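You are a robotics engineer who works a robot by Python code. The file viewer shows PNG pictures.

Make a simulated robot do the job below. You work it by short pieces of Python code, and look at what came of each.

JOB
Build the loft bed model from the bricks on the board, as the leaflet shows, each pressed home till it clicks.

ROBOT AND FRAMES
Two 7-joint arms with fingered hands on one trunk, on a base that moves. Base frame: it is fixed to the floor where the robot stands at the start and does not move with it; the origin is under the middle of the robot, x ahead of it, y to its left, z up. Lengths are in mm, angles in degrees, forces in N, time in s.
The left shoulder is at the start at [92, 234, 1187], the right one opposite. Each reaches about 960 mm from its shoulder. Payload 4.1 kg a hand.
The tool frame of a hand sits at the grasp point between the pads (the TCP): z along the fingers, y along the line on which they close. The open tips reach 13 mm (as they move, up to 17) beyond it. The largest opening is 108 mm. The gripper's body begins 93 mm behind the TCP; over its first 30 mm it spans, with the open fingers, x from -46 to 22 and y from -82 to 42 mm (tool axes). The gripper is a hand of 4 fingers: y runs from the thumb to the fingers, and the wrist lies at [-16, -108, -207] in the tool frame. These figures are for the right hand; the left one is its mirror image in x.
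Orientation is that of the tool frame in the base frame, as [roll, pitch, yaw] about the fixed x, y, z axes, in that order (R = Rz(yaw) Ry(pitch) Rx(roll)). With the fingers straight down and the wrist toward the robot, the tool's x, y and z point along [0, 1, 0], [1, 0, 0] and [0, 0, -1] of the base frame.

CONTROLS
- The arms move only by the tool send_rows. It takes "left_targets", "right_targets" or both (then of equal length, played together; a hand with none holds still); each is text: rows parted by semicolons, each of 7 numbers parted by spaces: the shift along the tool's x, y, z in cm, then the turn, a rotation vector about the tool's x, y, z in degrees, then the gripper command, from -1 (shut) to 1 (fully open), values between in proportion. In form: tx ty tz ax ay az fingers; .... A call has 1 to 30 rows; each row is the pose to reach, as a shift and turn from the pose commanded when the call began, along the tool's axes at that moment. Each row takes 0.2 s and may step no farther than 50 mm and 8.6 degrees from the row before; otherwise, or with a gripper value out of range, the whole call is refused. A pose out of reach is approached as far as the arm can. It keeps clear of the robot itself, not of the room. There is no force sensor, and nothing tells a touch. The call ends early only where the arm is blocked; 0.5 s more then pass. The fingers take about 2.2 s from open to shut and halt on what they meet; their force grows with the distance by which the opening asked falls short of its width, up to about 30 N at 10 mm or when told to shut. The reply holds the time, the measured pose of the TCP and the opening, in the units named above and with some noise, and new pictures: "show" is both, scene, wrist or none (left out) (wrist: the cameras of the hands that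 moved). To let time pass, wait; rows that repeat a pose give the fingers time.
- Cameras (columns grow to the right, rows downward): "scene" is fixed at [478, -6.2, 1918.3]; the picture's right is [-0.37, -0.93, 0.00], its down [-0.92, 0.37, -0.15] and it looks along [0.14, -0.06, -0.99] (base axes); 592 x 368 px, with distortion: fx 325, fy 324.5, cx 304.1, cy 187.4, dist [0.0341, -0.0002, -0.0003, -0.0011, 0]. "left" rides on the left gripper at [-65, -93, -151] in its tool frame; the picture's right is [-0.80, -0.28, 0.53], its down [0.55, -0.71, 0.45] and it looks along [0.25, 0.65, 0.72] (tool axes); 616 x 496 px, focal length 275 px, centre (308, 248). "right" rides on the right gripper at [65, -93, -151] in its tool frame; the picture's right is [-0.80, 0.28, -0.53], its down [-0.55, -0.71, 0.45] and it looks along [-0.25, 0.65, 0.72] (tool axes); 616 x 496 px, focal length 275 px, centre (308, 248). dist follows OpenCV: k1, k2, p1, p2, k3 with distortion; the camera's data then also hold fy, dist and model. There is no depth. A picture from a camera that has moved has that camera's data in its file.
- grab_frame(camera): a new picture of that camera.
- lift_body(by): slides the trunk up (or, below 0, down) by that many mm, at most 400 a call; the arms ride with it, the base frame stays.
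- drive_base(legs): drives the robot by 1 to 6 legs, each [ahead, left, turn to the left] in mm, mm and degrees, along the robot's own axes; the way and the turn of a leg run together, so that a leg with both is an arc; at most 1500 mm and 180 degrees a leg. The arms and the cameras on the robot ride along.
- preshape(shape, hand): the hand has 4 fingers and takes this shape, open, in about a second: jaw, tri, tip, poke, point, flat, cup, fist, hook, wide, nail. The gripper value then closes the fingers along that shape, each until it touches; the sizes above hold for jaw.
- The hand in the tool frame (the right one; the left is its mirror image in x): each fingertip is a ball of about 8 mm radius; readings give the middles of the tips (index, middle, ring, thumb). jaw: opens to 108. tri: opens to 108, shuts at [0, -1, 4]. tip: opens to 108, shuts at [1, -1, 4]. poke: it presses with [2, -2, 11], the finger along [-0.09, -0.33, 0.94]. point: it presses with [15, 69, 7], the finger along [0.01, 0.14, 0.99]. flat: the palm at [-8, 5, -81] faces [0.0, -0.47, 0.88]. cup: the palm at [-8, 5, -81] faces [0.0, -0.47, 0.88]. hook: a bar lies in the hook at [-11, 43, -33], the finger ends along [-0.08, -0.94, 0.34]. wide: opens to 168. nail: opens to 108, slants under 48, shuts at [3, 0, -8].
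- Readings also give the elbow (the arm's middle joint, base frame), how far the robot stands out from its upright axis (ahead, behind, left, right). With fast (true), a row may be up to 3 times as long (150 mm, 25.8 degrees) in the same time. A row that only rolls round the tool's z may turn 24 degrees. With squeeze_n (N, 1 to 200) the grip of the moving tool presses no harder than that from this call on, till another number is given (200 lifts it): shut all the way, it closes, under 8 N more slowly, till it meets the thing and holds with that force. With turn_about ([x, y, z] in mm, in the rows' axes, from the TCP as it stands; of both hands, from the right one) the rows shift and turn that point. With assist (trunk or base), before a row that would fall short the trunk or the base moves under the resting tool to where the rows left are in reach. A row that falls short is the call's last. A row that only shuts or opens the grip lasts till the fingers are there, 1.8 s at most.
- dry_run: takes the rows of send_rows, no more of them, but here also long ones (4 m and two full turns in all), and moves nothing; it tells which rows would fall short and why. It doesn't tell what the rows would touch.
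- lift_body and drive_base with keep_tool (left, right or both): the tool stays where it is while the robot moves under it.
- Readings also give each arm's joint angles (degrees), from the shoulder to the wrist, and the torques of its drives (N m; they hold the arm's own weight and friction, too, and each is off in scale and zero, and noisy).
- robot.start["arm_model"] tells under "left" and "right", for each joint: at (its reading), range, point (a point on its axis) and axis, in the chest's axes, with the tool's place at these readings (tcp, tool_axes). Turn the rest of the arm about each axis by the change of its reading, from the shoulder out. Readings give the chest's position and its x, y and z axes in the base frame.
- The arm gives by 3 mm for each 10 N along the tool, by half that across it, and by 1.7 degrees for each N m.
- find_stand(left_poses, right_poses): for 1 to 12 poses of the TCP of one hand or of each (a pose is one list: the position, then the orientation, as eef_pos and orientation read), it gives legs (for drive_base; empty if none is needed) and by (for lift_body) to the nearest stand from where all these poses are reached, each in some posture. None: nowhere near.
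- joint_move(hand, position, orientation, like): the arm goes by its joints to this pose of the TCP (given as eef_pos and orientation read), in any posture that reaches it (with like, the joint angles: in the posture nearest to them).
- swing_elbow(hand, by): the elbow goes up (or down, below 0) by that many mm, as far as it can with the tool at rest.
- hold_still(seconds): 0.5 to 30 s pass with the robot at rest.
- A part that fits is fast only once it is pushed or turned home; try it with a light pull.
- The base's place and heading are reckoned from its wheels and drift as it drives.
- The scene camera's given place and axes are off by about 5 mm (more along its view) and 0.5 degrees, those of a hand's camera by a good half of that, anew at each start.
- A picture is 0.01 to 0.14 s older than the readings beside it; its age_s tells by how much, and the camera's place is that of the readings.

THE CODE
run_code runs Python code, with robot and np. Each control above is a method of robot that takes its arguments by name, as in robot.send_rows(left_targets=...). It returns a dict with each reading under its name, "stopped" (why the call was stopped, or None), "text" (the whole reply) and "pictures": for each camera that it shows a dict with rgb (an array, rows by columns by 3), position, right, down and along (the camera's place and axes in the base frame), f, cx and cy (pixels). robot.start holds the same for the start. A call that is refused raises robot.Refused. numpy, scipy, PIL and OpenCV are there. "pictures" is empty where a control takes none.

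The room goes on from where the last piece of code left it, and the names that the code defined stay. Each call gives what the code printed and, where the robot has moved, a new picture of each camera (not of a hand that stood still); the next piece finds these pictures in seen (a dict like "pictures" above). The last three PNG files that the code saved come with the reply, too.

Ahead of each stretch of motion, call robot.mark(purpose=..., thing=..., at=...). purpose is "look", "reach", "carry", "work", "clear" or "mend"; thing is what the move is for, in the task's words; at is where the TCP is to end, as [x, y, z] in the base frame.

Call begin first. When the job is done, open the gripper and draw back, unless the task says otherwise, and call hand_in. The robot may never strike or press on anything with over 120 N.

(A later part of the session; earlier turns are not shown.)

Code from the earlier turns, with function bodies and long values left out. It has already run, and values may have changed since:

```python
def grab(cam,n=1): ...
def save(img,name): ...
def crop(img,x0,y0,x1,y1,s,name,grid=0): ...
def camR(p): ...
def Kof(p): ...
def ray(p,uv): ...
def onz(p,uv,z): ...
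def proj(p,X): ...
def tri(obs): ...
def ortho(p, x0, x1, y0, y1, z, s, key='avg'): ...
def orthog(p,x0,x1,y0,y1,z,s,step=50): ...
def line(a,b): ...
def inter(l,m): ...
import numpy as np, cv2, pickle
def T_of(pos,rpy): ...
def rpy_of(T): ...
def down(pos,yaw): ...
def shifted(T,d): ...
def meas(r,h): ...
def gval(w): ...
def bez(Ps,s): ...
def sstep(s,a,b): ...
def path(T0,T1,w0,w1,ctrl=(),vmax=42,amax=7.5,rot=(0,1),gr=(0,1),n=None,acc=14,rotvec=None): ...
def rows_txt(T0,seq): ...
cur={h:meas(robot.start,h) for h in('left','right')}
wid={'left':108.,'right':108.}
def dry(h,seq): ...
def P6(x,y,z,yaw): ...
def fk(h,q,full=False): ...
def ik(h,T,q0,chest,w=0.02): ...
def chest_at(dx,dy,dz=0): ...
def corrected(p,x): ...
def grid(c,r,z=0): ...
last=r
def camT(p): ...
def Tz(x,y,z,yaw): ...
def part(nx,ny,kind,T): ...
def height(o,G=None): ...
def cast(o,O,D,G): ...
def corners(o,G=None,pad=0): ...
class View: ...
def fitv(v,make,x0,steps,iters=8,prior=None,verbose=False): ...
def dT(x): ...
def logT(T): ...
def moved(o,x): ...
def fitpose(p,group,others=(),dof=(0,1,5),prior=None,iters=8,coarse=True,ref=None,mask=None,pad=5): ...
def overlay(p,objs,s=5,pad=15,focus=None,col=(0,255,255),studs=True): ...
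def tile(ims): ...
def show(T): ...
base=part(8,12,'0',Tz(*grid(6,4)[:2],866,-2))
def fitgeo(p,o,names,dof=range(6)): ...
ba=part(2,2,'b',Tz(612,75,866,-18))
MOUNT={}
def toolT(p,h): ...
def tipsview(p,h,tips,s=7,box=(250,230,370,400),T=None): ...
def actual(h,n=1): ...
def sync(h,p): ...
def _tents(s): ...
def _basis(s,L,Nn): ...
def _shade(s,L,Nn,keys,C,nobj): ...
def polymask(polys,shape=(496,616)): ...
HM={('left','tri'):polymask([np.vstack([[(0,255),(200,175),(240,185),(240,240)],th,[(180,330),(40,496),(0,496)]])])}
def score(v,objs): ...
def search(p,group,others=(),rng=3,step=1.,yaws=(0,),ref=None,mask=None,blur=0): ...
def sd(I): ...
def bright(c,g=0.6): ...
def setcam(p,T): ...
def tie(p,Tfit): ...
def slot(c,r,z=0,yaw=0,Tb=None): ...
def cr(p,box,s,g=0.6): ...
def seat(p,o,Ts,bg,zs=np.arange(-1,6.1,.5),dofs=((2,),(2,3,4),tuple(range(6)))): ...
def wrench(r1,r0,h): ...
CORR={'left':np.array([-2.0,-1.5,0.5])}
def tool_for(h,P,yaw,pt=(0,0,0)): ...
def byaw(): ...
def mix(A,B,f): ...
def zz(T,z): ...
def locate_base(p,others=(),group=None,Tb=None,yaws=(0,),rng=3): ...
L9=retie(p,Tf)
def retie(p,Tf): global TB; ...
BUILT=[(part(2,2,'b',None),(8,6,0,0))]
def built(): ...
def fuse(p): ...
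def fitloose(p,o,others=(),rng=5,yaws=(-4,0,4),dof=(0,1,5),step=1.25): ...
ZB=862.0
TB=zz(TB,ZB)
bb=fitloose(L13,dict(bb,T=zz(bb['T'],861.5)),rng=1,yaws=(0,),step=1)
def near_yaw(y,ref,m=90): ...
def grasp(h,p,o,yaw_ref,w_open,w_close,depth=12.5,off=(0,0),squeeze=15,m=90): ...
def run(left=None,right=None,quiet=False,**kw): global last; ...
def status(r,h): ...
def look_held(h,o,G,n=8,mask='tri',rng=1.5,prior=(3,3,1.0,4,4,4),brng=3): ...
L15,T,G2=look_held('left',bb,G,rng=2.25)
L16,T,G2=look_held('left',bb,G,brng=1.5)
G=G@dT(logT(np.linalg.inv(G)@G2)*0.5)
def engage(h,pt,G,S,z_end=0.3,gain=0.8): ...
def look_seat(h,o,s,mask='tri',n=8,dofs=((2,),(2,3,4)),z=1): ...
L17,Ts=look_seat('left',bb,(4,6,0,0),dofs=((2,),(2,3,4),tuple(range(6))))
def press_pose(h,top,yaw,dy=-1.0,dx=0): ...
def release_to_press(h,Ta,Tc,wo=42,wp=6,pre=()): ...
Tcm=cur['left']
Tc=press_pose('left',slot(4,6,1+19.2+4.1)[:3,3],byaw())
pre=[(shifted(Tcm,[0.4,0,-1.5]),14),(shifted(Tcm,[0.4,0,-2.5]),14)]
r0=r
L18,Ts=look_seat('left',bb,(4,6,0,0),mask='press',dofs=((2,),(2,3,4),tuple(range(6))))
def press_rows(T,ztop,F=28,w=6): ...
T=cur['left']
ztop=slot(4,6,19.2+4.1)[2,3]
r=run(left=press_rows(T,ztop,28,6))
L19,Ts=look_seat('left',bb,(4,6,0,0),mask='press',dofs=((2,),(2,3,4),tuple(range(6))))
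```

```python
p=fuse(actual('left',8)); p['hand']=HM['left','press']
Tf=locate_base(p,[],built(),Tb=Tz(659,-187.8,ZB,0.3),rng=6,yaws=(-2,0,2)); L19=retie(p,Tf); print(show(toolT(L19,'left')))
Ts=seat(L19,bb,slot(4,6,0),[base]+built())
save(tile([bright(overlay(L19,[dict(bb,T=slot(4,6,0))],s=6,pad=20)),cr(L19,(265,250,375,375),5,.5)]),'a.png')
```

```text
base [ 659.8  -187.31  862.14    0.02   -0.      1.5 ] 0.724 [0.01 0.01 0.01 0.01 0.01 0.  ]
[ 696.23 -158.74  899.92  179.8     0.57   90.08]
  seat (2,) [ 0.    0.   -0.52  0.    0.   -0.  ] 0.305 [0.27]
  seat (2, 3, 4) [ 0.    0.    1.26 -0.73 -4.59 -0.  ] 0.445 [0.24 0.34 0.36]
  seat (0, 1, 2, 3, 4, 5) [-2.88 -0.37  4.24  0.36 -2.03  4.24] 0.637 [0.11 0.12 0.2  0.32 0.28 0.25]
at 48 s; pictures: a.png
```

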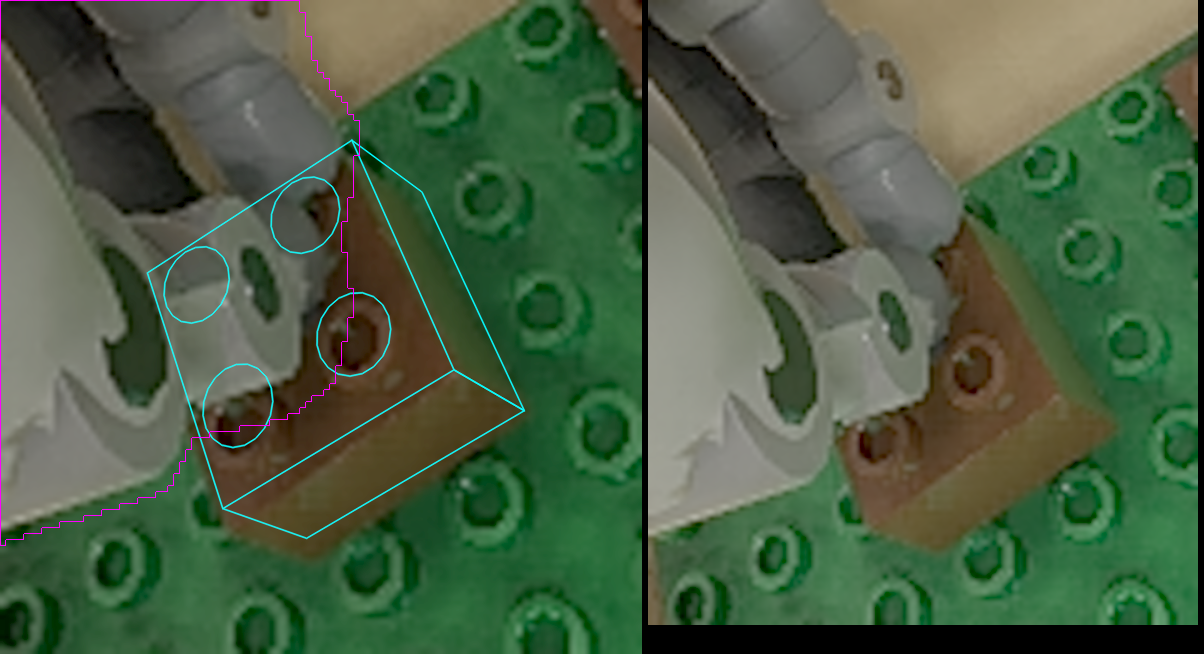

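```python
TBs={}
def refit_base(p):
    return p
for name,pp,TBp in (('L16',L16,Tz(665.82,-187.71,ZB,0.36)),('L17',L17,Tz(664.9,-187.92,ZB,0.32)),('L18',L18,Tz(665.89,-187.86,ZB,0.34)),('L19',L19,TB)):
    S=slot(4,6,0,Tb=TBp); bg=[dict(base,T=TBp),dict(ba,T=slot(8,6,0,Tb=TBp))]; print(name)
    for z in ((4.5,5.7,7) if name=='L16' else (1,2.5,4.1,5.5)):
        T0=search(pp,[dict(bb,T=S@Tz(-1,0,z,0))],bg,rng=2.25,step=.75,yaws=(0,4))
        T,I,e=fitpose(pp,[dict(bb,T=T0)],bg,dof=(0,1,3,4,5),coarse=False,iters=10)
        print('  ',z,logT(np.linalg.inv(S)@T).round(2),round(e,3),'tool',show(np.linalg.inv(toolT(pp,'left'))@T))
save(tile([cr(pp,(275,265,355,345),5,.5) for pp in (L15,L16,L17)]),'a.png')
```

```text
L16
   4.5 [1.32 2.17 4.5  1.88 0.3  0.66] 0.469 tool [   5.69    2.51   21.94 -177.41   -1.9    91.57]
   5.7 [0.06 1.57 5.7  1.72 1.49 0.7 ] 0.468 tool [   5.13    1.26   20.71 -177.56   -3.09   91.5 ]
   7 [-0.65  0.68  7.    0.94  0.99  0.52] 0.473 tool [   4.25    0.55   19.4  -178.35   -2.6    91.7 ]
L17
   1 [ 1.32  1.5   1.    1.29 -1.27  0.83] 0.476 tool [   6.01    2.95   21.73 -176.7    -0.89   90.93]
   2.5 [ 0.04  0.52  2.5   0.52 -0.67  0.72] 0.496 tool [   5.02    1.7    20.21 -177.47   -1.5    91.01]
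   4.1 [-1.12 -0.21  4.1   0.36 -0.49  0.75] 0.515 tool [   4.27    0.57   18.6  -177.63   -1.68   90.97]
   5.5 [-2.36 -0.76  5.5   0.43  0.2   0.97] 0.504 tool [   3.71   -0.64   17.17 -177.54   -2.36   90.72]
L18
   1 [ 0.18 -0.26  1.    0.2  -3.08  3.87] 0.496 tool [   3.93    0.47   39.71 -179.53    3.09   85.94]
   2.5 [-0.36 -0.56  2.5   0.47 -3.6   4.11] 0.491 tool [   3.62   -0.06   38.21 -179.29    3.62   85.7 ]
   4.1 [-1.11 -1.12  4.1   0.35 -3.58  4.06] 0.501 tool [   3.05   -0.82   36.61 -179.4     3.59   85.76]
   5.5 [-1.77 -1.51  5.5   0.57 -3.62  4.2 ] 0.504 tool [   2.65   -1.47   35.22 -179.19    3.65   85.62]
L19
   1 [-2.38  0.93  1.    0.85  0.14  4.65] 0.618 tool [   5.46   -7.79   31.84 -178.55   -0.24   83.93]
   2.5 [-3.13  0.08  2.5   0.18  0.25  4.35] 0.625 tool [   4.57   -8.51   30.35 -179.22   -0.38   84.23]
   4.1 [-3.67 -0.63  4.1  -0.11 -0.22  4.17] 0.638 tool [   3.84   -9.03   28.75 -179.53    0.08   84.41]
   5.5 [-3.97 -0.96  5.5   0.17 -0.99  4.42] 0.647 tool [   3.48   -9.31   27.36 -179.27    0.86   84.18]
at 48 s; pictures: a.png
```

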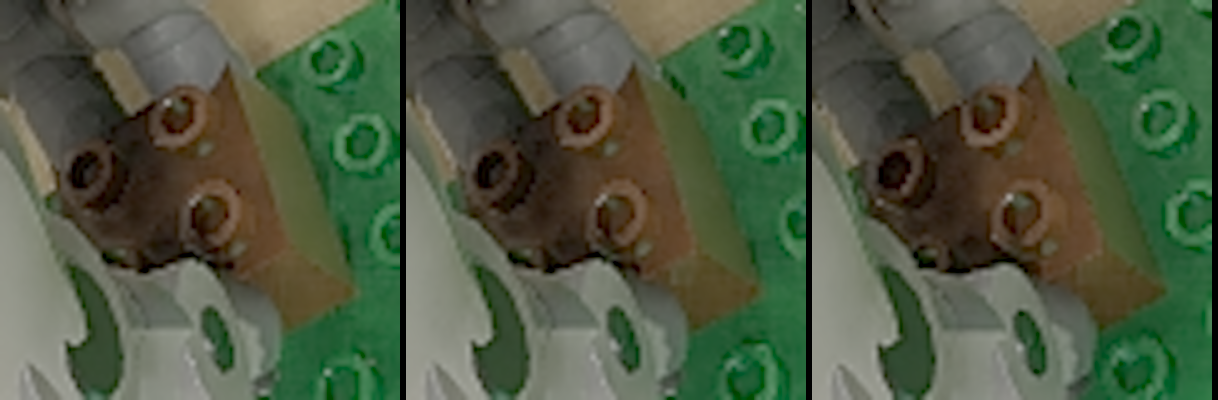

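```python
robot.mark(purpose='mend',thing='second brown brick',at=list(slot(4,6,18)[:3,3]))
T=cur['left']; Ta=toolT(L19,'left')
Tg=tool_for('left',(slot(4,6,0)@Tz(-3,-0.5,0,0))[:3,3]+[0,0,42],byaw()+3,(0,0,0))
r=run(left=[(zz(T,897),6),(zz(T,905),6),(zz(T,911),14),(zz(mix(T,Tg,.4),913),24),(zz(mix(T,Tg,.8),912),34),(zz(Tg,910),44),(zz(Tg,908),46)])
HM['left','open']=polymask([np.vstack([[(0,255),(200,175),(240,185),(240,240),(262,270),(282,305),(300,325),(322,328),(338,345),(336,372),(318,384),(290,384),(245,384),(180,330),(40,496),(0,496)]])])
p=fuse(actual('left',10)); p['hand']=HM['left','open']
Tf=locate_base(p,[],built(),rng=3); L20=retie(p,Tf); print(show(toolT(L20,'left')))
def zscan(pp,o,S,bg,zs=(0,1.5,3,4.1,5.5),c=(0,0),yaws=(0,4),rng=3):
    out={}
    for z in zs:
        T0=search(pp,[dict(o,T=S@Tz(c[0],c[1],z,0))],bg,rng=rng,step=1,yaws=yaws)
        T,I,e=fitpose(pp,[dict(o,T=T0)],bg,dof=(0,1,3,4,5),coarse=False,iters=10); out[z]=T
        print('  ',z,logT(np.linalg.inv(S)@T).round(2),round(e,3))
    return out
o=zscan(L20,bb,slot(4,6,0),[base]+built(),c=(-2,0))
Rr=actual('right',10)
save(tile([bright(overlay(L20,[dict(bb,T=o[4.1])],s=6,pad=20)),cr(L20,(285,260,385,375),5,.5)]),'a.png')
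save(cr(Rr,(60,120,240,290),5,.6),'b.png')
```

```text
left t 50.4 [688.4, -160.4, 907.8] [179.9, 0.4, 94.2] m-cmd [ 0.7 -2.3 -0.2] [-0.4 -0.1 -0.3] m-raw [-1.3 -2.7  1.3] chest z 1167.0 w 39.5 tips [[-9.1, 27.5, 3.7], [8.5, 29.2, 3.7], [2.0, -28.6, 2.6]] 
base [ 659.96 -187.94  861.75   -0.02   -0.04    1.47] 0.726 [0.01 0.01 0.01 0.01 0.01 0.01]
[ 687.46 -159.71  907.9  -179.93    0.37   94.22]
   0 [-1.19  1.65  0.    0.98 -2.57  5.36] 0.648
   1.5 [-2.49  0.67  1.5   0.2  -1.35  5.28] 0.666
   3 [-3.27  0.15  3.    0.43 -1.37  5.39] 0.678
   4.1 [-3.99 -0.35  4.1   0.29 -1.05  5.41] 0.681
   5.5 [-5.   -0.94  5.5   0.28 -0.4   5.51] 0.686
at 50 s; pictures: scene, left, a.png, b.png
```

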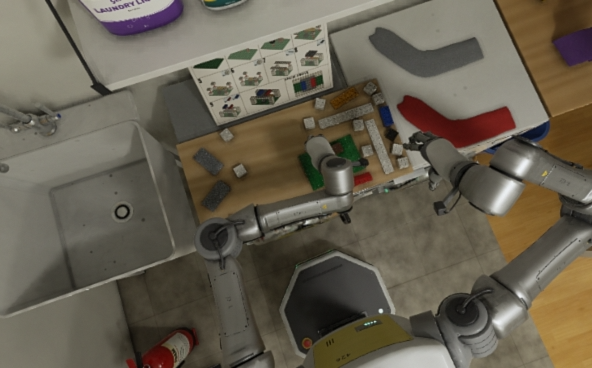

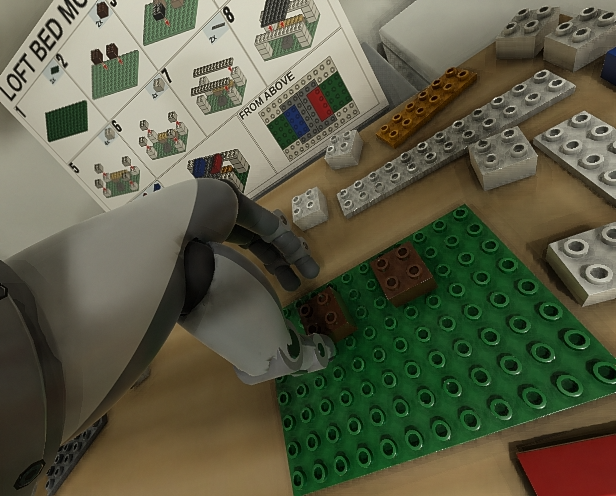

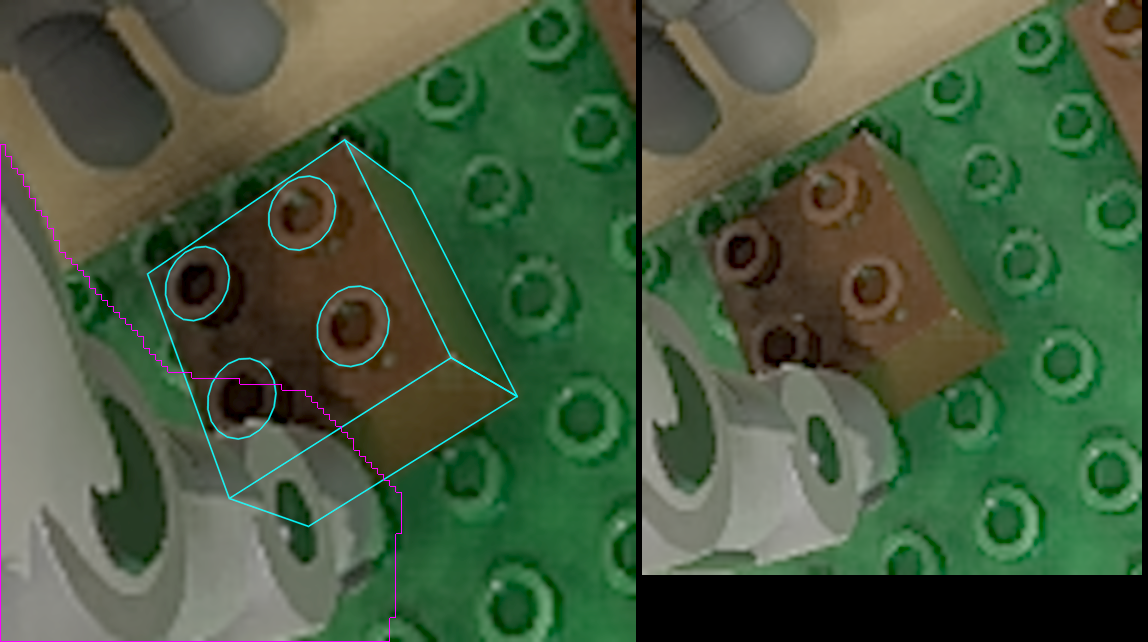

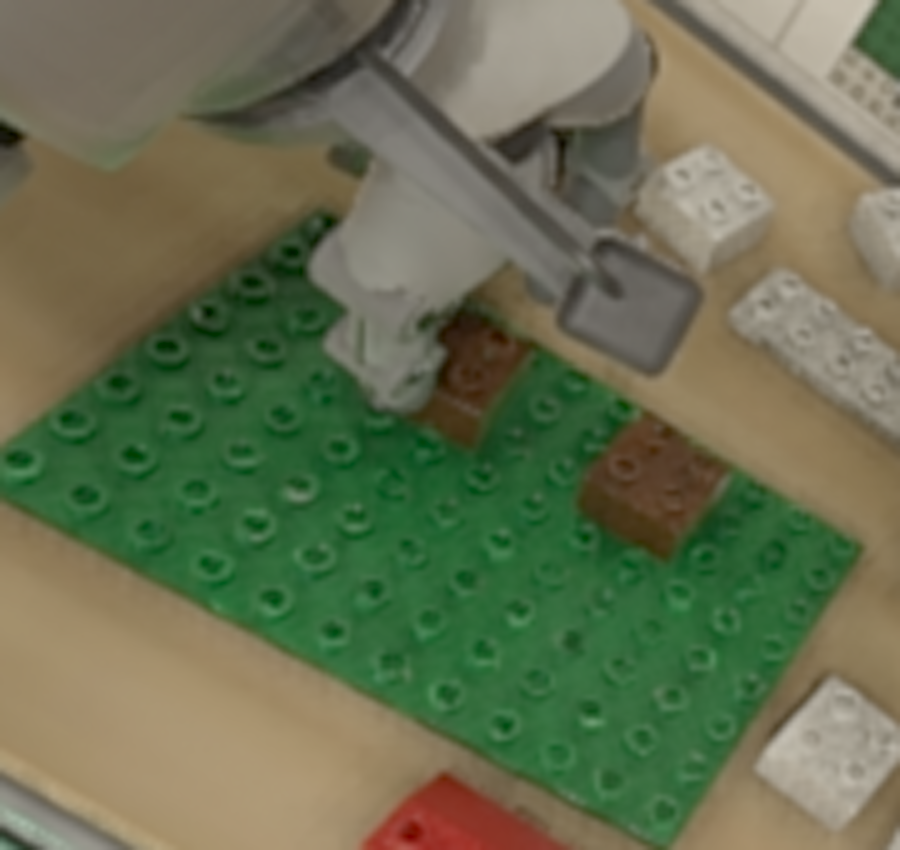

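```python
ob=dict(bb,T=slot(4,6,0)@Tz(-4.0,-0.35,4.1,5.4))
r=grasp('left',L20,ob,0,44,16,depth=12.5)
p=fuse(actual('left',10)); p['hand']=HM['left','tri']
Tf=locate_base(p,[ob],built(),rng=3); L21=retie(p,Tf); print(show(toolT(L21,'left')))
o=zscan(L21,bb,slot(4,6,0),[base]+built(),c=(-3,0),zs=(2.5,4.1,5.5),yaws=(2,5))
print(show(np.linalg.inv(toolT(L21,'left'))@o[4.1]))
save(tile([bright(overlay(L21,[dict(bb,T=o[4.1])],s=6,pad=20)),cr(L21,(265,250,365,360),5,.5)]),'a.png')
```

```text
left t 52.8 [688.3, -156.2, 887.4] [179.8, 0.0, 97.1] m-cmd [1.3 2.4 0.3] [ 0.  -0.2  0.2] m-raw [-1.   0.4  1.7] chest z 1167.1 w 22.2 tips [[-10.4, 18.3, 4.5], [10.0, 17.1, 3.1], [0.4, -17.6, 2.7]] 
base [ 659.79 -187.29  861.96   -0.14   -0.02    1.51] 0.732 [0.01 0.   0.01 0.01 0.01 0.  ]
[ 687.62 -156.65  887.6   179.86   -0.15   97.12]
   2.5 [-0.15  0.38  2.5   0.19  0.43  4.19] 0.493
   4.1 [-1.49 -0.44  4.1   0.19  1.22  4.39] 0.508
   5.5 [-2.51 -1.08  5.5   0.29  1.7   4.59] 0.507
[   1.44    1.99   16.51 -179.92   -1.36   91.22]
at 53 s; pictures: scene, left, a.png
```

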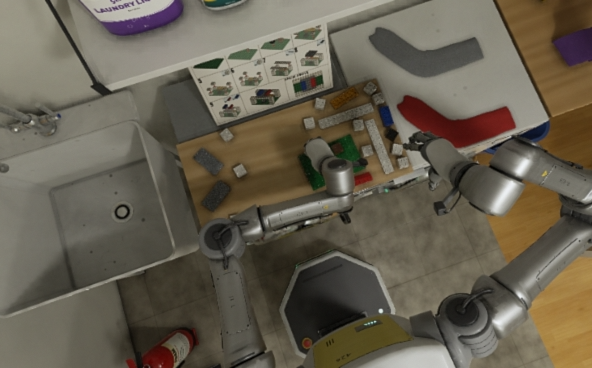

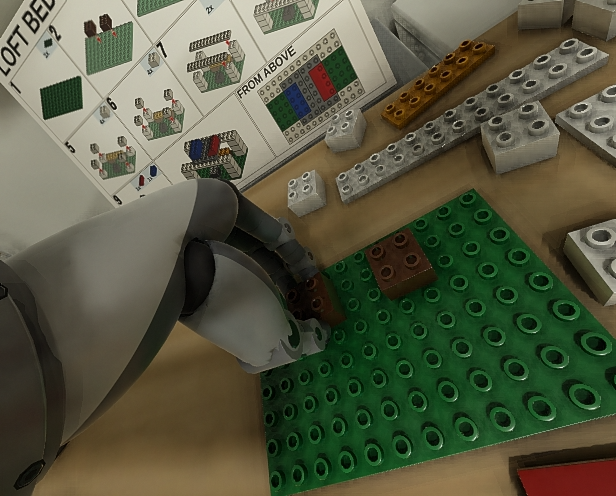

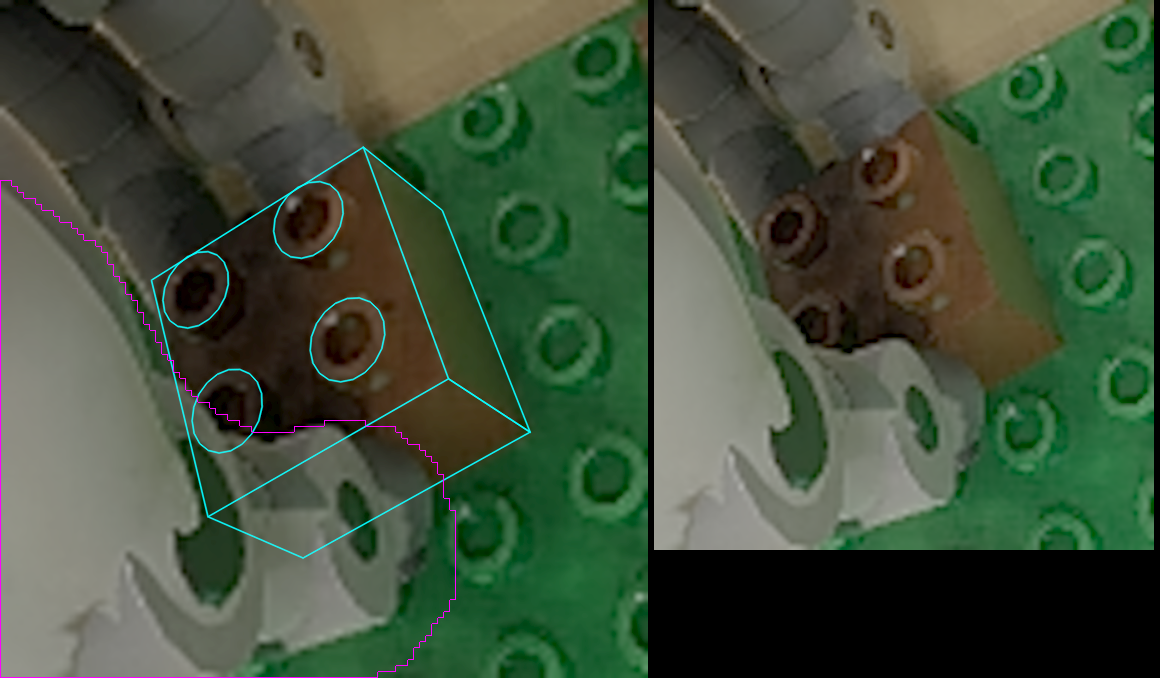

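```python
G=np.linalg.inv(toolT(L21,'left'))@o[4.1]
sync('left',L21); T=cur['left']
Tg=slot(4,6,5.8)@np.linalg.inv(G)
r=run(left=[(shifted(mix(T,Tg,.1),[0,0,1.5]),16),(shifted(mix(T,Tg,.6),[0,0,1.2]),16),(Tg,16)])
def look_held(h,o,G,S,n=8,mask='tri',rng=1.5,brng=3,dof=(0,1,3,4,5),prior=None):
    "part's pose with its depth in the hand kept as in G"
    p=fuse(actual(h,n)); p['hand']=HM[h,mask] if isinstance(mask,str) else mask
    ob=dict(o,T=toolT(p,h)@G)
    Tf=locate_base(p,[ob],built(),rng=brng); pt=retie(p,Tf); Tt=toolT(pt,h)
    ob=dict(o,T=Tt@G); bg=[base]+built()
    T0=search(pt,[ob],bg,rng=rng,step=0.75)
    T,I,e=fitpose(pt,[dict(o,T=T0)],bg,dof=dof,coarse=False,iters=12,prior=prior)
    Gn=np.linalg.inv(Tt)@T; tp=pt['tips']; yc=((tp[0,1]+tp[1,1])/2+tp[3,1])/2
    print('tool',show(Tt),'tool-cmd',(Tt[:3,3]-cur[h][:3,3]).round(2)); print('part',round(e,2),'in tool',show(Gn),'ycue',round((Gn@[0,0,max(Gn[2,3]-4,0),1])[1]-yc,2))
    print('ERR',logT(np.linalg.inv(slot(*S))@T).round(2),' with old G',logT(np.linalg.inv(slot(*S))@Tt@G).round(2))
    return pt,T,Gn
L22,T,G2=look_held('left',bb,G,(4,6,0,0),brng=1.5)
```

```text
left t 53.9 [688.9, -155.9, 889.6] [178.6, 0.2, 92.7] m-cmd [0.3 0.1 0.3] [-0.1 -0.  -0. ] m-raw [-1.4  0.   2.2] chest z 1167.1 w 19.4 tips [[-9.3, 17.4, 4.3], [10.0, 17.1, 3.1], [1.6, -19.1, 2.9]] 
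base [ 660.18 -187.84  862.62    0.06   -0.04    1.54] 0.754 [0.01 0.   0.01 0.01 0.01 0.  ]
tool [ 688.48 -156.63  888.48  178.64    0.27   92.66] tool-cmd [-0.14 -0.65 -0.78]
part 0.52 in tool [   0.87    0.47   16.47 -179.2    -1.28   91.4 ] ycue 1.66
ERR [-2.03 -0.74  5.02  0.57 -0.09 -0.28]  with old G [-0.52 -0.15  5.02 -0.16 -0.01 -0.09]
at 54 s; pictures: scene, left
```

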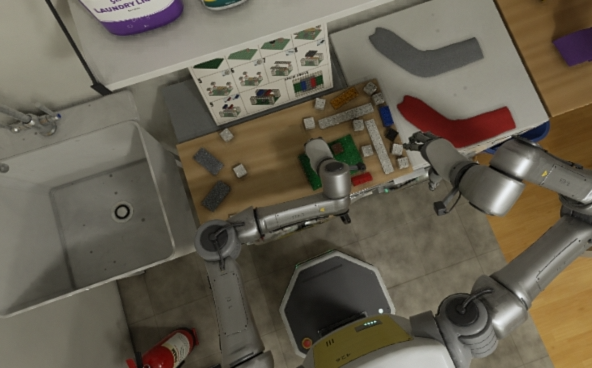

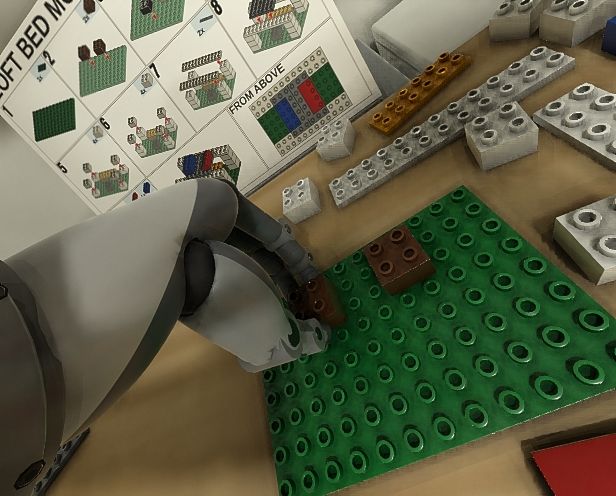

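```python
G=G2; sync('left',L22); T=cur['left']
Tg=slot(4,6,5.0)@np.linalg.inv(G)
r=run(left=[(mix(T,Tg,.6),16),(Tg,16)])
L23,T,G2=look_held('left',bb,G,(4,6,0,0),brng=1.5)
```

```text
left t 54.8 [690.8, -154.4, 889.0] [178.8, 0.8, 92.6] m-cmd [0.3 1.3 0.5] [ 0.   0.1 -0.3] m-raw [-1.6  0.5  1.6] chest z 1167.0 w 19.9 tips [[-10.2, 17.0, 3.2], [8.5, 16.6, 3.6], [1.2, -19.8, 2.9]] 
base [ 660.5  -186.85  862.07   -0.07   -0.03    1.5 ] 0.744 [0.01 0.   0.01 0.01 0.01 0.  ]
tool [ 690.33 -154.38  888.94  178.85    0.71   92.66] tool-cmd [-0.18  1.29  0.47]
part 0.53 in tool [   0.22   -1.14   16.45 -179.11   -2.06   91.48] ycue 0.8
ERR [-2.14 -0.31  5.47  0.22  0.89 -0.33]  with old G [-0.54  0.37  5.47  0.12  0.11 -0.24]
at 55 s; pictures: scene
```

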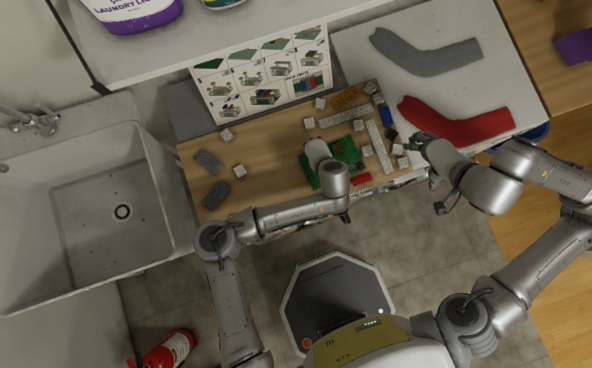

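```python
sync('left',L23); T=cur['left']; r0=last
r=run(left=[(shifted(T,d),16) for d in ((0.9,-.3,-0.7),(1.7,-.4,-1.7),(2.3,-.4,-3),(1.7,-.3,-4.5),(1.4,-.3,-5.5))]); print(wrench(r,r0,'left'))
def look_in(h,o,S,zs=(1,2.5,4.1),mask='tri',brng=3,c=(0,0)):
    p=fuse(actual(h,8)); p['hand']=HM[h,mask] if isinstance(mask,str) else mask
    Tf=locate_base(p,[dict(o,T=slot(*S)@Tz(0,0,2,0))],built(),rng=brng); pt=retie(p,Tf); Tt=toolT(pt,h); print('tool',show(Tt))
    tp=pt['tips']; yc=((tp[0,1]+tp[1,1])/2+tp[3,1])/2; out={}; bg=[base]+built()
    for z in zs:
        T0=search(pt,[dict(o,T=slot(*S)@Tz(c[0],c[1],z,0))],bg,rng=3,step=1)
        T,I,e=fitpose(pt,[dict(o,T=T0)],bg,dof=(0,1,3,4,5),coarse=False,iters=10); out[z]=T; Gn=np.linalg.inv(Tt)@T
        print('  ',logT(np.linalg.inv(slot(*S))@T).round(2),round(e,3),'in tool',Gn[:3,3].round(1),'ycue',round((Gn@[0,0,max(Gn[2,3]-4,0),1])[1]-yc,2))
    return pt,out
L24,o=look_in('left',bb,(4,6,0,0))
save(tile([cr(pp,(275,265,355,345),5,.5) for pp in (L22,L23,L24)]),'a.png')
```

```text
left t 56.3 [693.4, -154.8, 885.6] [178.7, 0.7, 92.6] m-cmd [ 1.7 -0.1  2.2] [ 0.  -0.2 -0.1] m-raw [-0.4  0.5  3.7] chest z 1167.1 w 19.6 tips [[-10.2, 17.0, 3.2], [9.0, 17.9, 5.2], [0.9, -20.0, 1.9]] 
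[-2.3  0.4 -3.7]
base [ 661.43 -187.91  861.33   -0.08    0.41   -0.16] 0.649 [0.01 0.01 0.01 0.01 0.01 0.01]
tool [ 692.72 -155.53  885.9   178.31    0.72   92.66]
   [ 0.81  0.28  1.   -3.4   0.14 -0.58] 0.522 in tool [-0.   1.1 17.9] ycue 2.83
   [-0.49 -0.25  2.5  -3.06  0.96 -0.15] 0.512 in tool [-0.5 -0.2 16.4] ycue 1.67
   [-1.73 -0.76  4.1  -2.54  1.41 -0.09] 0.498 in tool [-1.  -1.4 14.8] ycue 0.45
at 56 s; pictures: scene, left, a.png
```

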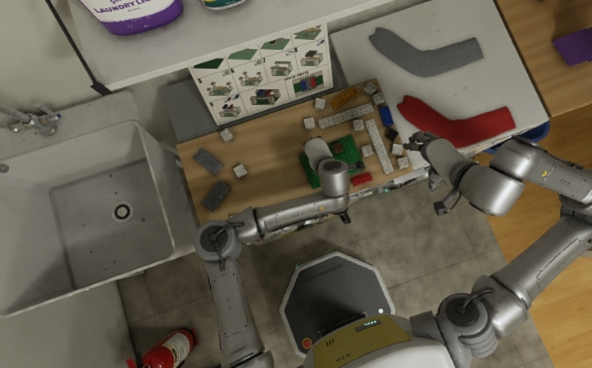

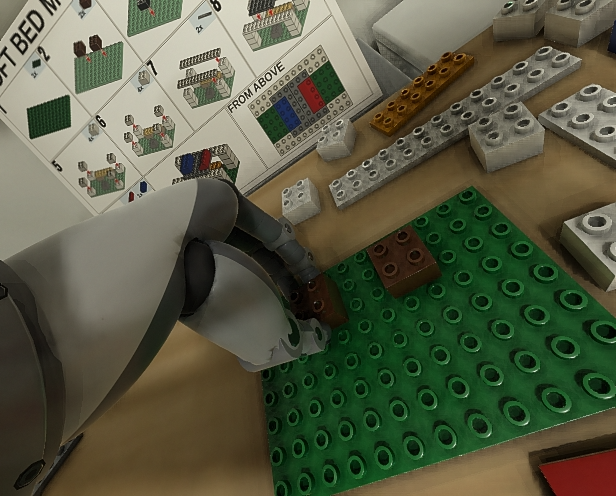

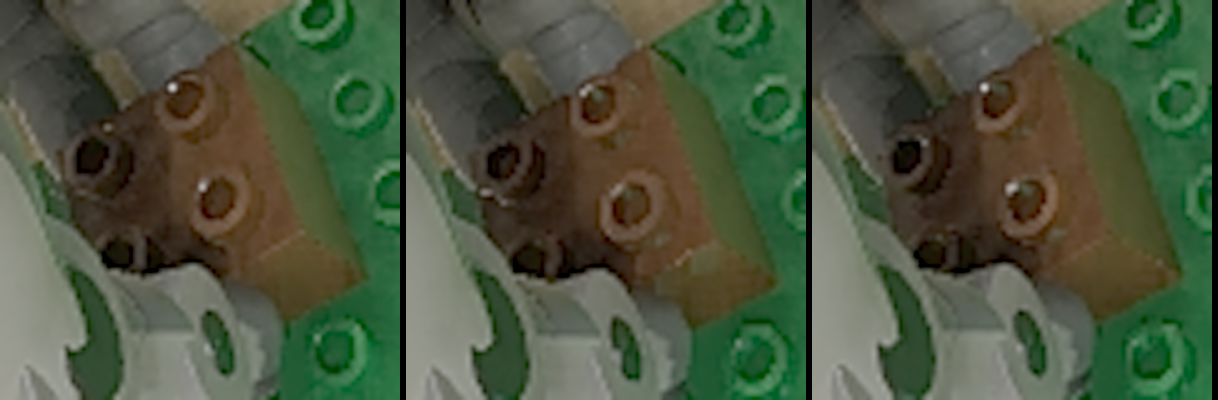

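```python
def locate_base(p,others=(),group=None,Tb=None,yaws=(0,),rng=3,quiet=False):
    Tb=TB if Tb is None else Tb
    for attempt in range(3):
        g=[dict(base,T=Tb)]+[dict(o,T=Tb@np.linalg.inv(TB)@o['T']) for o in (group or [])]
        T0=search(p,g,others,rng=rng,step=1.5,yaws=yaws)
        rel=T0@np.linalg.inv(Tb); g=[dict(o,T=rel@o['T']) for o in g]
        T,I,e=fitpose(p,g,others,dof=(0,1,2,5),coarse=False,iters=10)
        rel=T@np.linalg.inv(g[0]['T']); g=[dict(o,T=rel@o['T']) for o in g]
        T,I,e=fitpose(p,g,others,dof=range(6),coarse=False,iters=12)
        if e>0.5: break
        rng+=3; yaws=(-2,0,2)
    if not quiet: print('base',show(T),round(e,3))
    return T
L24,o=look_in('left',bb,(4,6,0,0),brng=1.5)
save(tile([bright(overlay(L24,[dict(bb,T=o[2.5])],s=6,pad=20))]),'a.png')
```

```text
base [ 661.62 -187.84  861.13   -0.01   -0.01   -0.31] 0.746
tool [ 692.9  -155.51  885.83  178.73    0.76   92.66]
   [ 0.49  0.34  1.   -3.33  0.65 -0.27] 0.487 in tool [-0.   1.  17.9] ycue 2.76
   [-0.9  -0.23  2.5  -3.06  1.68  0.09] 0.492 in tool [-0.5 -0.4 16.3] ycue 1.54
   [-1.89 -0.86  4.1  -2.9   1.64  0.01] 0.47 in tool [-1.1 -1.4 14.7] ycue 0.46
at 56 s; pictures: a.png
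```

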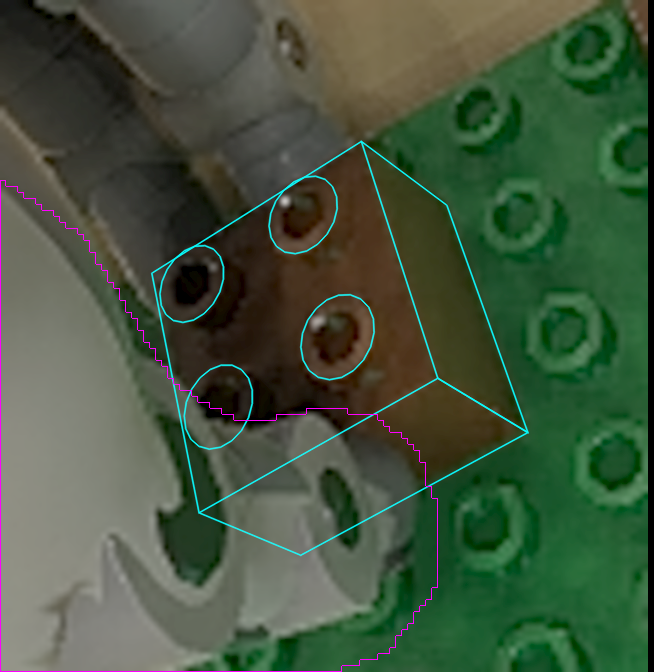

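```python
def release_rise(h,Tcmd,Ta,Tc,wo=42,wp=5,push=1.0):
    "Tcmd: present command, Ta: actual pose, Tc: pose at which the tips touch the studs"
    zc=Tc[2,3]; w=wid[h]; T1=shifted(Tcmd,[0,0,-push]); z0=Ta[2,3]
    seq=([(T1,w)] if push else [])+[(T1,wo)]
    seq+=[(zz(T1,z0+3),wo),(zz(mix(T1,Tc,.4),(z0+zc)/2+5),wo),(zz(mix(T1,Tc,.85),zc+5),wo-6),(zz(Tc,zc+7),24),(zz(Tc,zc+6),14),(zz(Tc,zc+6),wp)]
    return run(**{h:seq})
Ta=toolT(L24,'left'); cur['left']=shifted(Ta,[-0.7,0,-1.8])
CORR['left']=np.array([-3.0,-1.0,0.5])
Tc=press_pose('left',slot(4,6,2+19.2+4.1)[:3,3],byaw(),dy=0)
robot.mark(purpose='work',thing='second brown brick',at=list(Tc[:3,3]))
r=release_rise('left',cur['left'],Ta,Tc); r0=r
L25,o=look_in('left',bb,(4,6,0,0),mask='press',brng=1.5)
save(tile([bright(overlay(L25,[dict(bb,T=o[2.5])],s=6,pad=20)),tipsview(L25,'left',L25['tips'][[0,1,3]]-CORR['left'],s=5,box=(270,250,375,370))]),'a.png')
```

```text
left t 60.2 [693.3, -158.2, 909.2] [179.8, 0.2, 89.8] m-cmd [ 0.5  0.8 -0.1] [-0.2 -0.2  0.1] m-raw [-1.1  0.5  2. ] chest z 1167.2 w 4.9 tips [[-9.3, 9.5, 5.0], [8.9, 10.2, 4.3], [-1.4, -10.7, 2.8]] 
base [ 662.21 -188.83  862.65   -0.12   -0.02   -0.49] 0.76
tool [ 692.96 -159.25  908.59  179.82    0.09   89.83]
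   [ 0.61  0.26  1.   -0.5   4.9   0.42] 0.628 in tool [ 2.5  2.  40.6] ycue 5.66
   [ 0.05 -0.11  2.5  -0.21  4.53  0.52] 0.642 in tool [ 2.1  1.4 39.1] ycue 4.75
   [-0.46 -0.47  4.1   0.16  4.04  0.43] 0.631 in tool [ 1.7  0.9 37.5] ycue 3.81
at 60 s; pictures: scene, left, a.png
```

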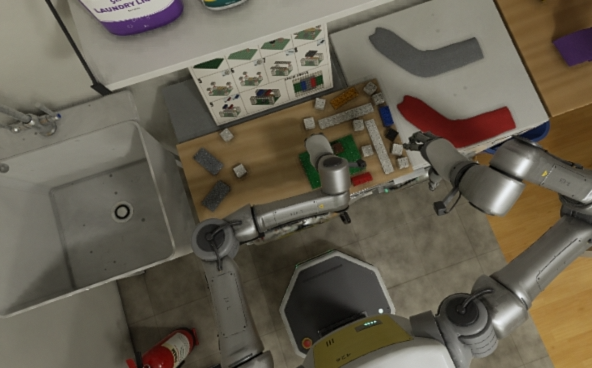

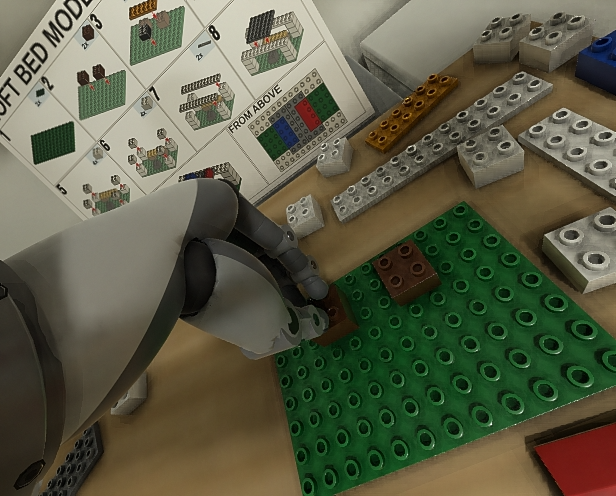

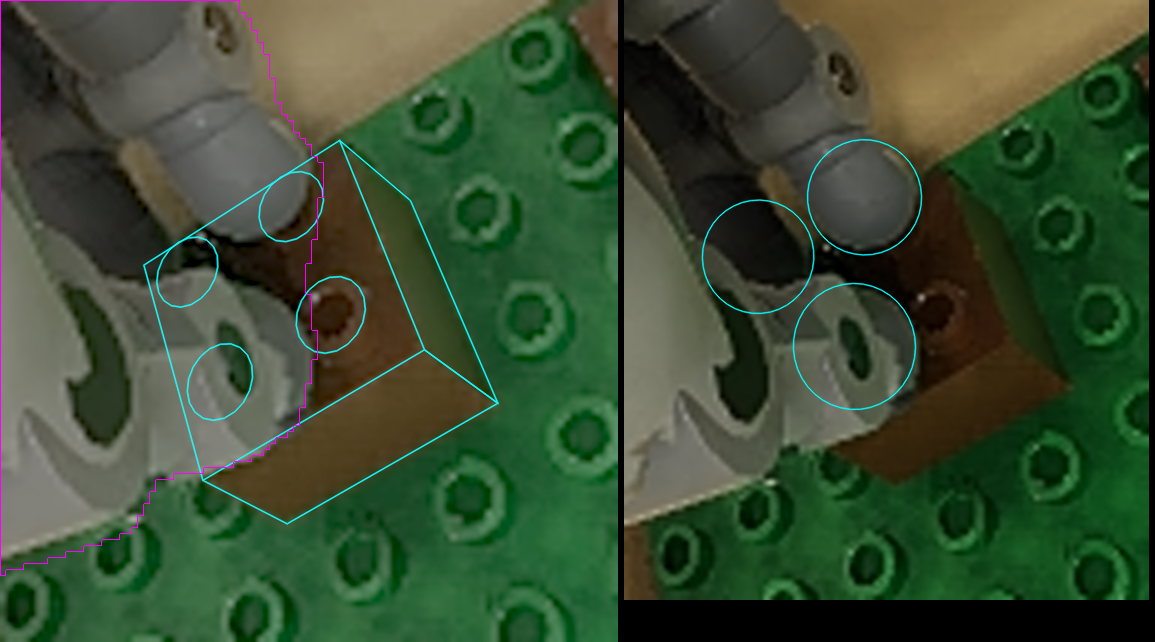

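```python
sync('left',L25); T=shifted(cur['left'],[0,-0.5,0]); ztop=slot(4,6,19.2+4.1)[2,3]
r=run(left=press_rows(T,ztop,28,5)); print(wrench(r,r0,'left'))
L26,o=look_in('left',bb,(4,6,0,0),zs=(0,1.5),mask='press',brng=3)
save(tile([bright(overlay(L26,[dict(bb,T=slot(4,6,0))],s=6,pad=20))]),'a.png')
```

```text
left t 62.1 [694.2, -160.3, 901.1] [179.2, 0.3, 89.8] m-cmd [ 1.2 -0.5 10.2] [-0.2 -0.6 -0. ] m-raw [-0.1 -1.1 11.6] chest z 1167.1 w 6.0 tips [[-9.3, 9.5, 5.0], [9.8, 9.1, 2.5], [-1.4, -10.7, 2.8]] 
[ -1.3  -1.7 -18.3]
base [ 661.86 -188.19  862.87   -0.13   -0.04   -0.47] 0.75
tool [ 693.38 -160.1   900.43  179.24    0.19   89.81]
   [-0.17  0.01  0.   -0.13  0.99  0.05] 0.581 in tool [ 3.8  0.1 33.4] ycue 1.72
   [-0.71 -0.38  1.5   0.12  0.58 -0.09] 0.601 in tool [ 3.4 -0.4 31.9] ycue 0.95
at 62 s; pictures: scene, left, a.png
```

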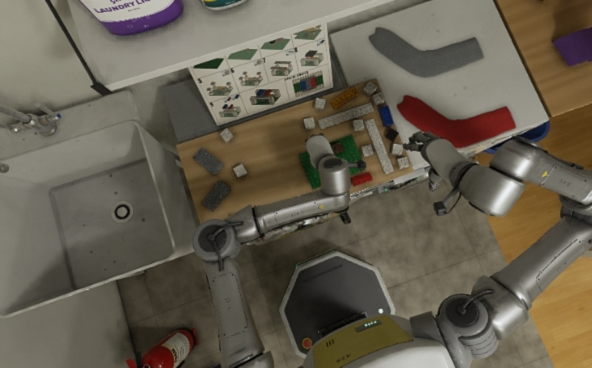

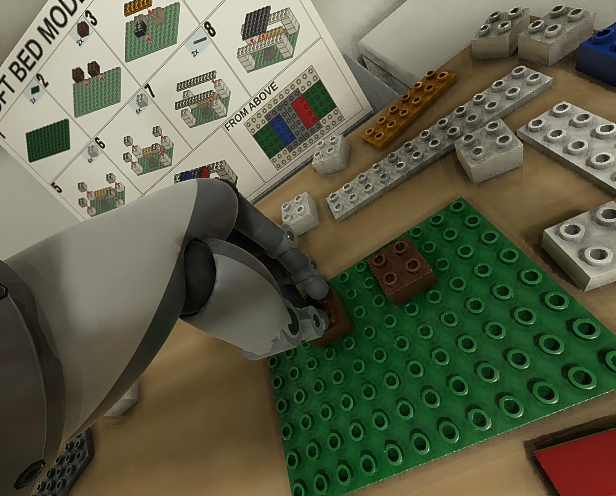

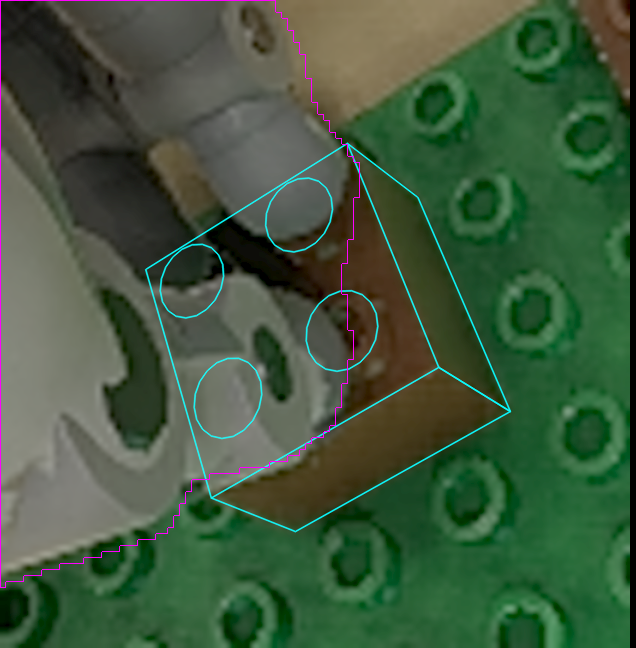

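```python
BUILT.append((part(2,2,'b',None),(4,6,0,0)))
def trueworld(p):
    "camera moved so that world positions come out true (mount offset removed)"
    h=p.get('h','left'); return setcam(p,toolT(p,h)@dT(np.r_[CORR[h],0,0,0])@MOUNT[h])
PARTS={'W5':part(2,2,'b',Tz(812,-168,ZB,-9)),'W6':part(2,2,'b',Tz(862,-226,ZB,-32)),'W7':part(2,2,'b',Tz(745,-318,ZB,-15)),'W8':part(2,2,'b',Tz(652,-311,ZB,-7)),
'W9':part(2,2,'b',Tz(850,-408,ZB,28)),'W10':part(2,2,'b',Tz(806,-419,ZB,-3)),'Bk':part(2,2,'b',Tz(673,-408,ZB,39)),'Blue':part(4,2,'b',Tz(739,-418,ZB,-3)),
'Or':part(2,6,'p',Tz(853,-313,ZB,12)),'RA':part(2,12,'p',Tz(794,-295,ZB,-2)),'RB':part(12,2,'p',Tz(654,-355,ZB,-2)),'W11':part(2,2,'b',Tz(620,-405,ZB,-32)),'W12':part(2,2,'b',Tz(572,-405,ZB,-5))}
pw=trueworld(L9); pw['hand']=HM['left','press']
for k in ['RA','RB','Or','Blue','W7','W8','W9','W10','Bk','W6']:
    print(k,end=''); PARTS[k]=fitloose(pw,PARTS[k],[v for kk,v in PARTS.items() if kk!=k and np.linalg.norm(v['T'][:2,3]-PARTS[k]['T'][:2,3])<70],rng=6,step=2,yaws=(-3,0,3) if PARTS[k]['kind']=='b' else (0,))
save(bright(overlay(pw,[PARTS[k] for k in PARTS if k not in('W11','W12','W5')],s=3,pad=5,studs=False)),'a.png')
```

```text
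RA  loose [ 791.19 -296.84  862.      0.      0.     -3.13] 0.23 [0.07 0.07 0.06]
RB  loose [ 647.22 -358.18  862.      0.      0.     -2.67] 0.84 [0.01 0.01 0.01]
Or  loose [ 845.35 -316.14  862.      0.      0.     11.36] 0.64 [0.04 0.04 0.07]
Blue  loose [ 731.85 -419.06  862.      0.      0.     -6.71] 0.8 [0.02 0.01 0.03]
W7  loose [ 738.32 -321.12  862.      0.      0.    -14.85] 0.75 [0.03 0.02 0.11]
W8  loose [ 646.81 -312.42  862.      0.      0.     -7.57] 0.88 [0.01 0.01 0.05]
W9  loose [ 842.44 -409.17  862.      0.      0.     26.64] 0.46 [0.08 0.07 0.3 ]
W10  loose [ 799.02 -419.96  862.      0.      0.     -1.87] 0.4 [0.06 0.07 0.29]
Bk  loose [ 669.46 -409.67  862.      0.      0.     37.64] 0.69 [0.08 0.06 0.29]
W6  loose [ 853.95 -231.12  862.      0.      0.    -32.54] 0.47 [0.11 0.09 0.43]
at 62 s; pictures: a.png
```

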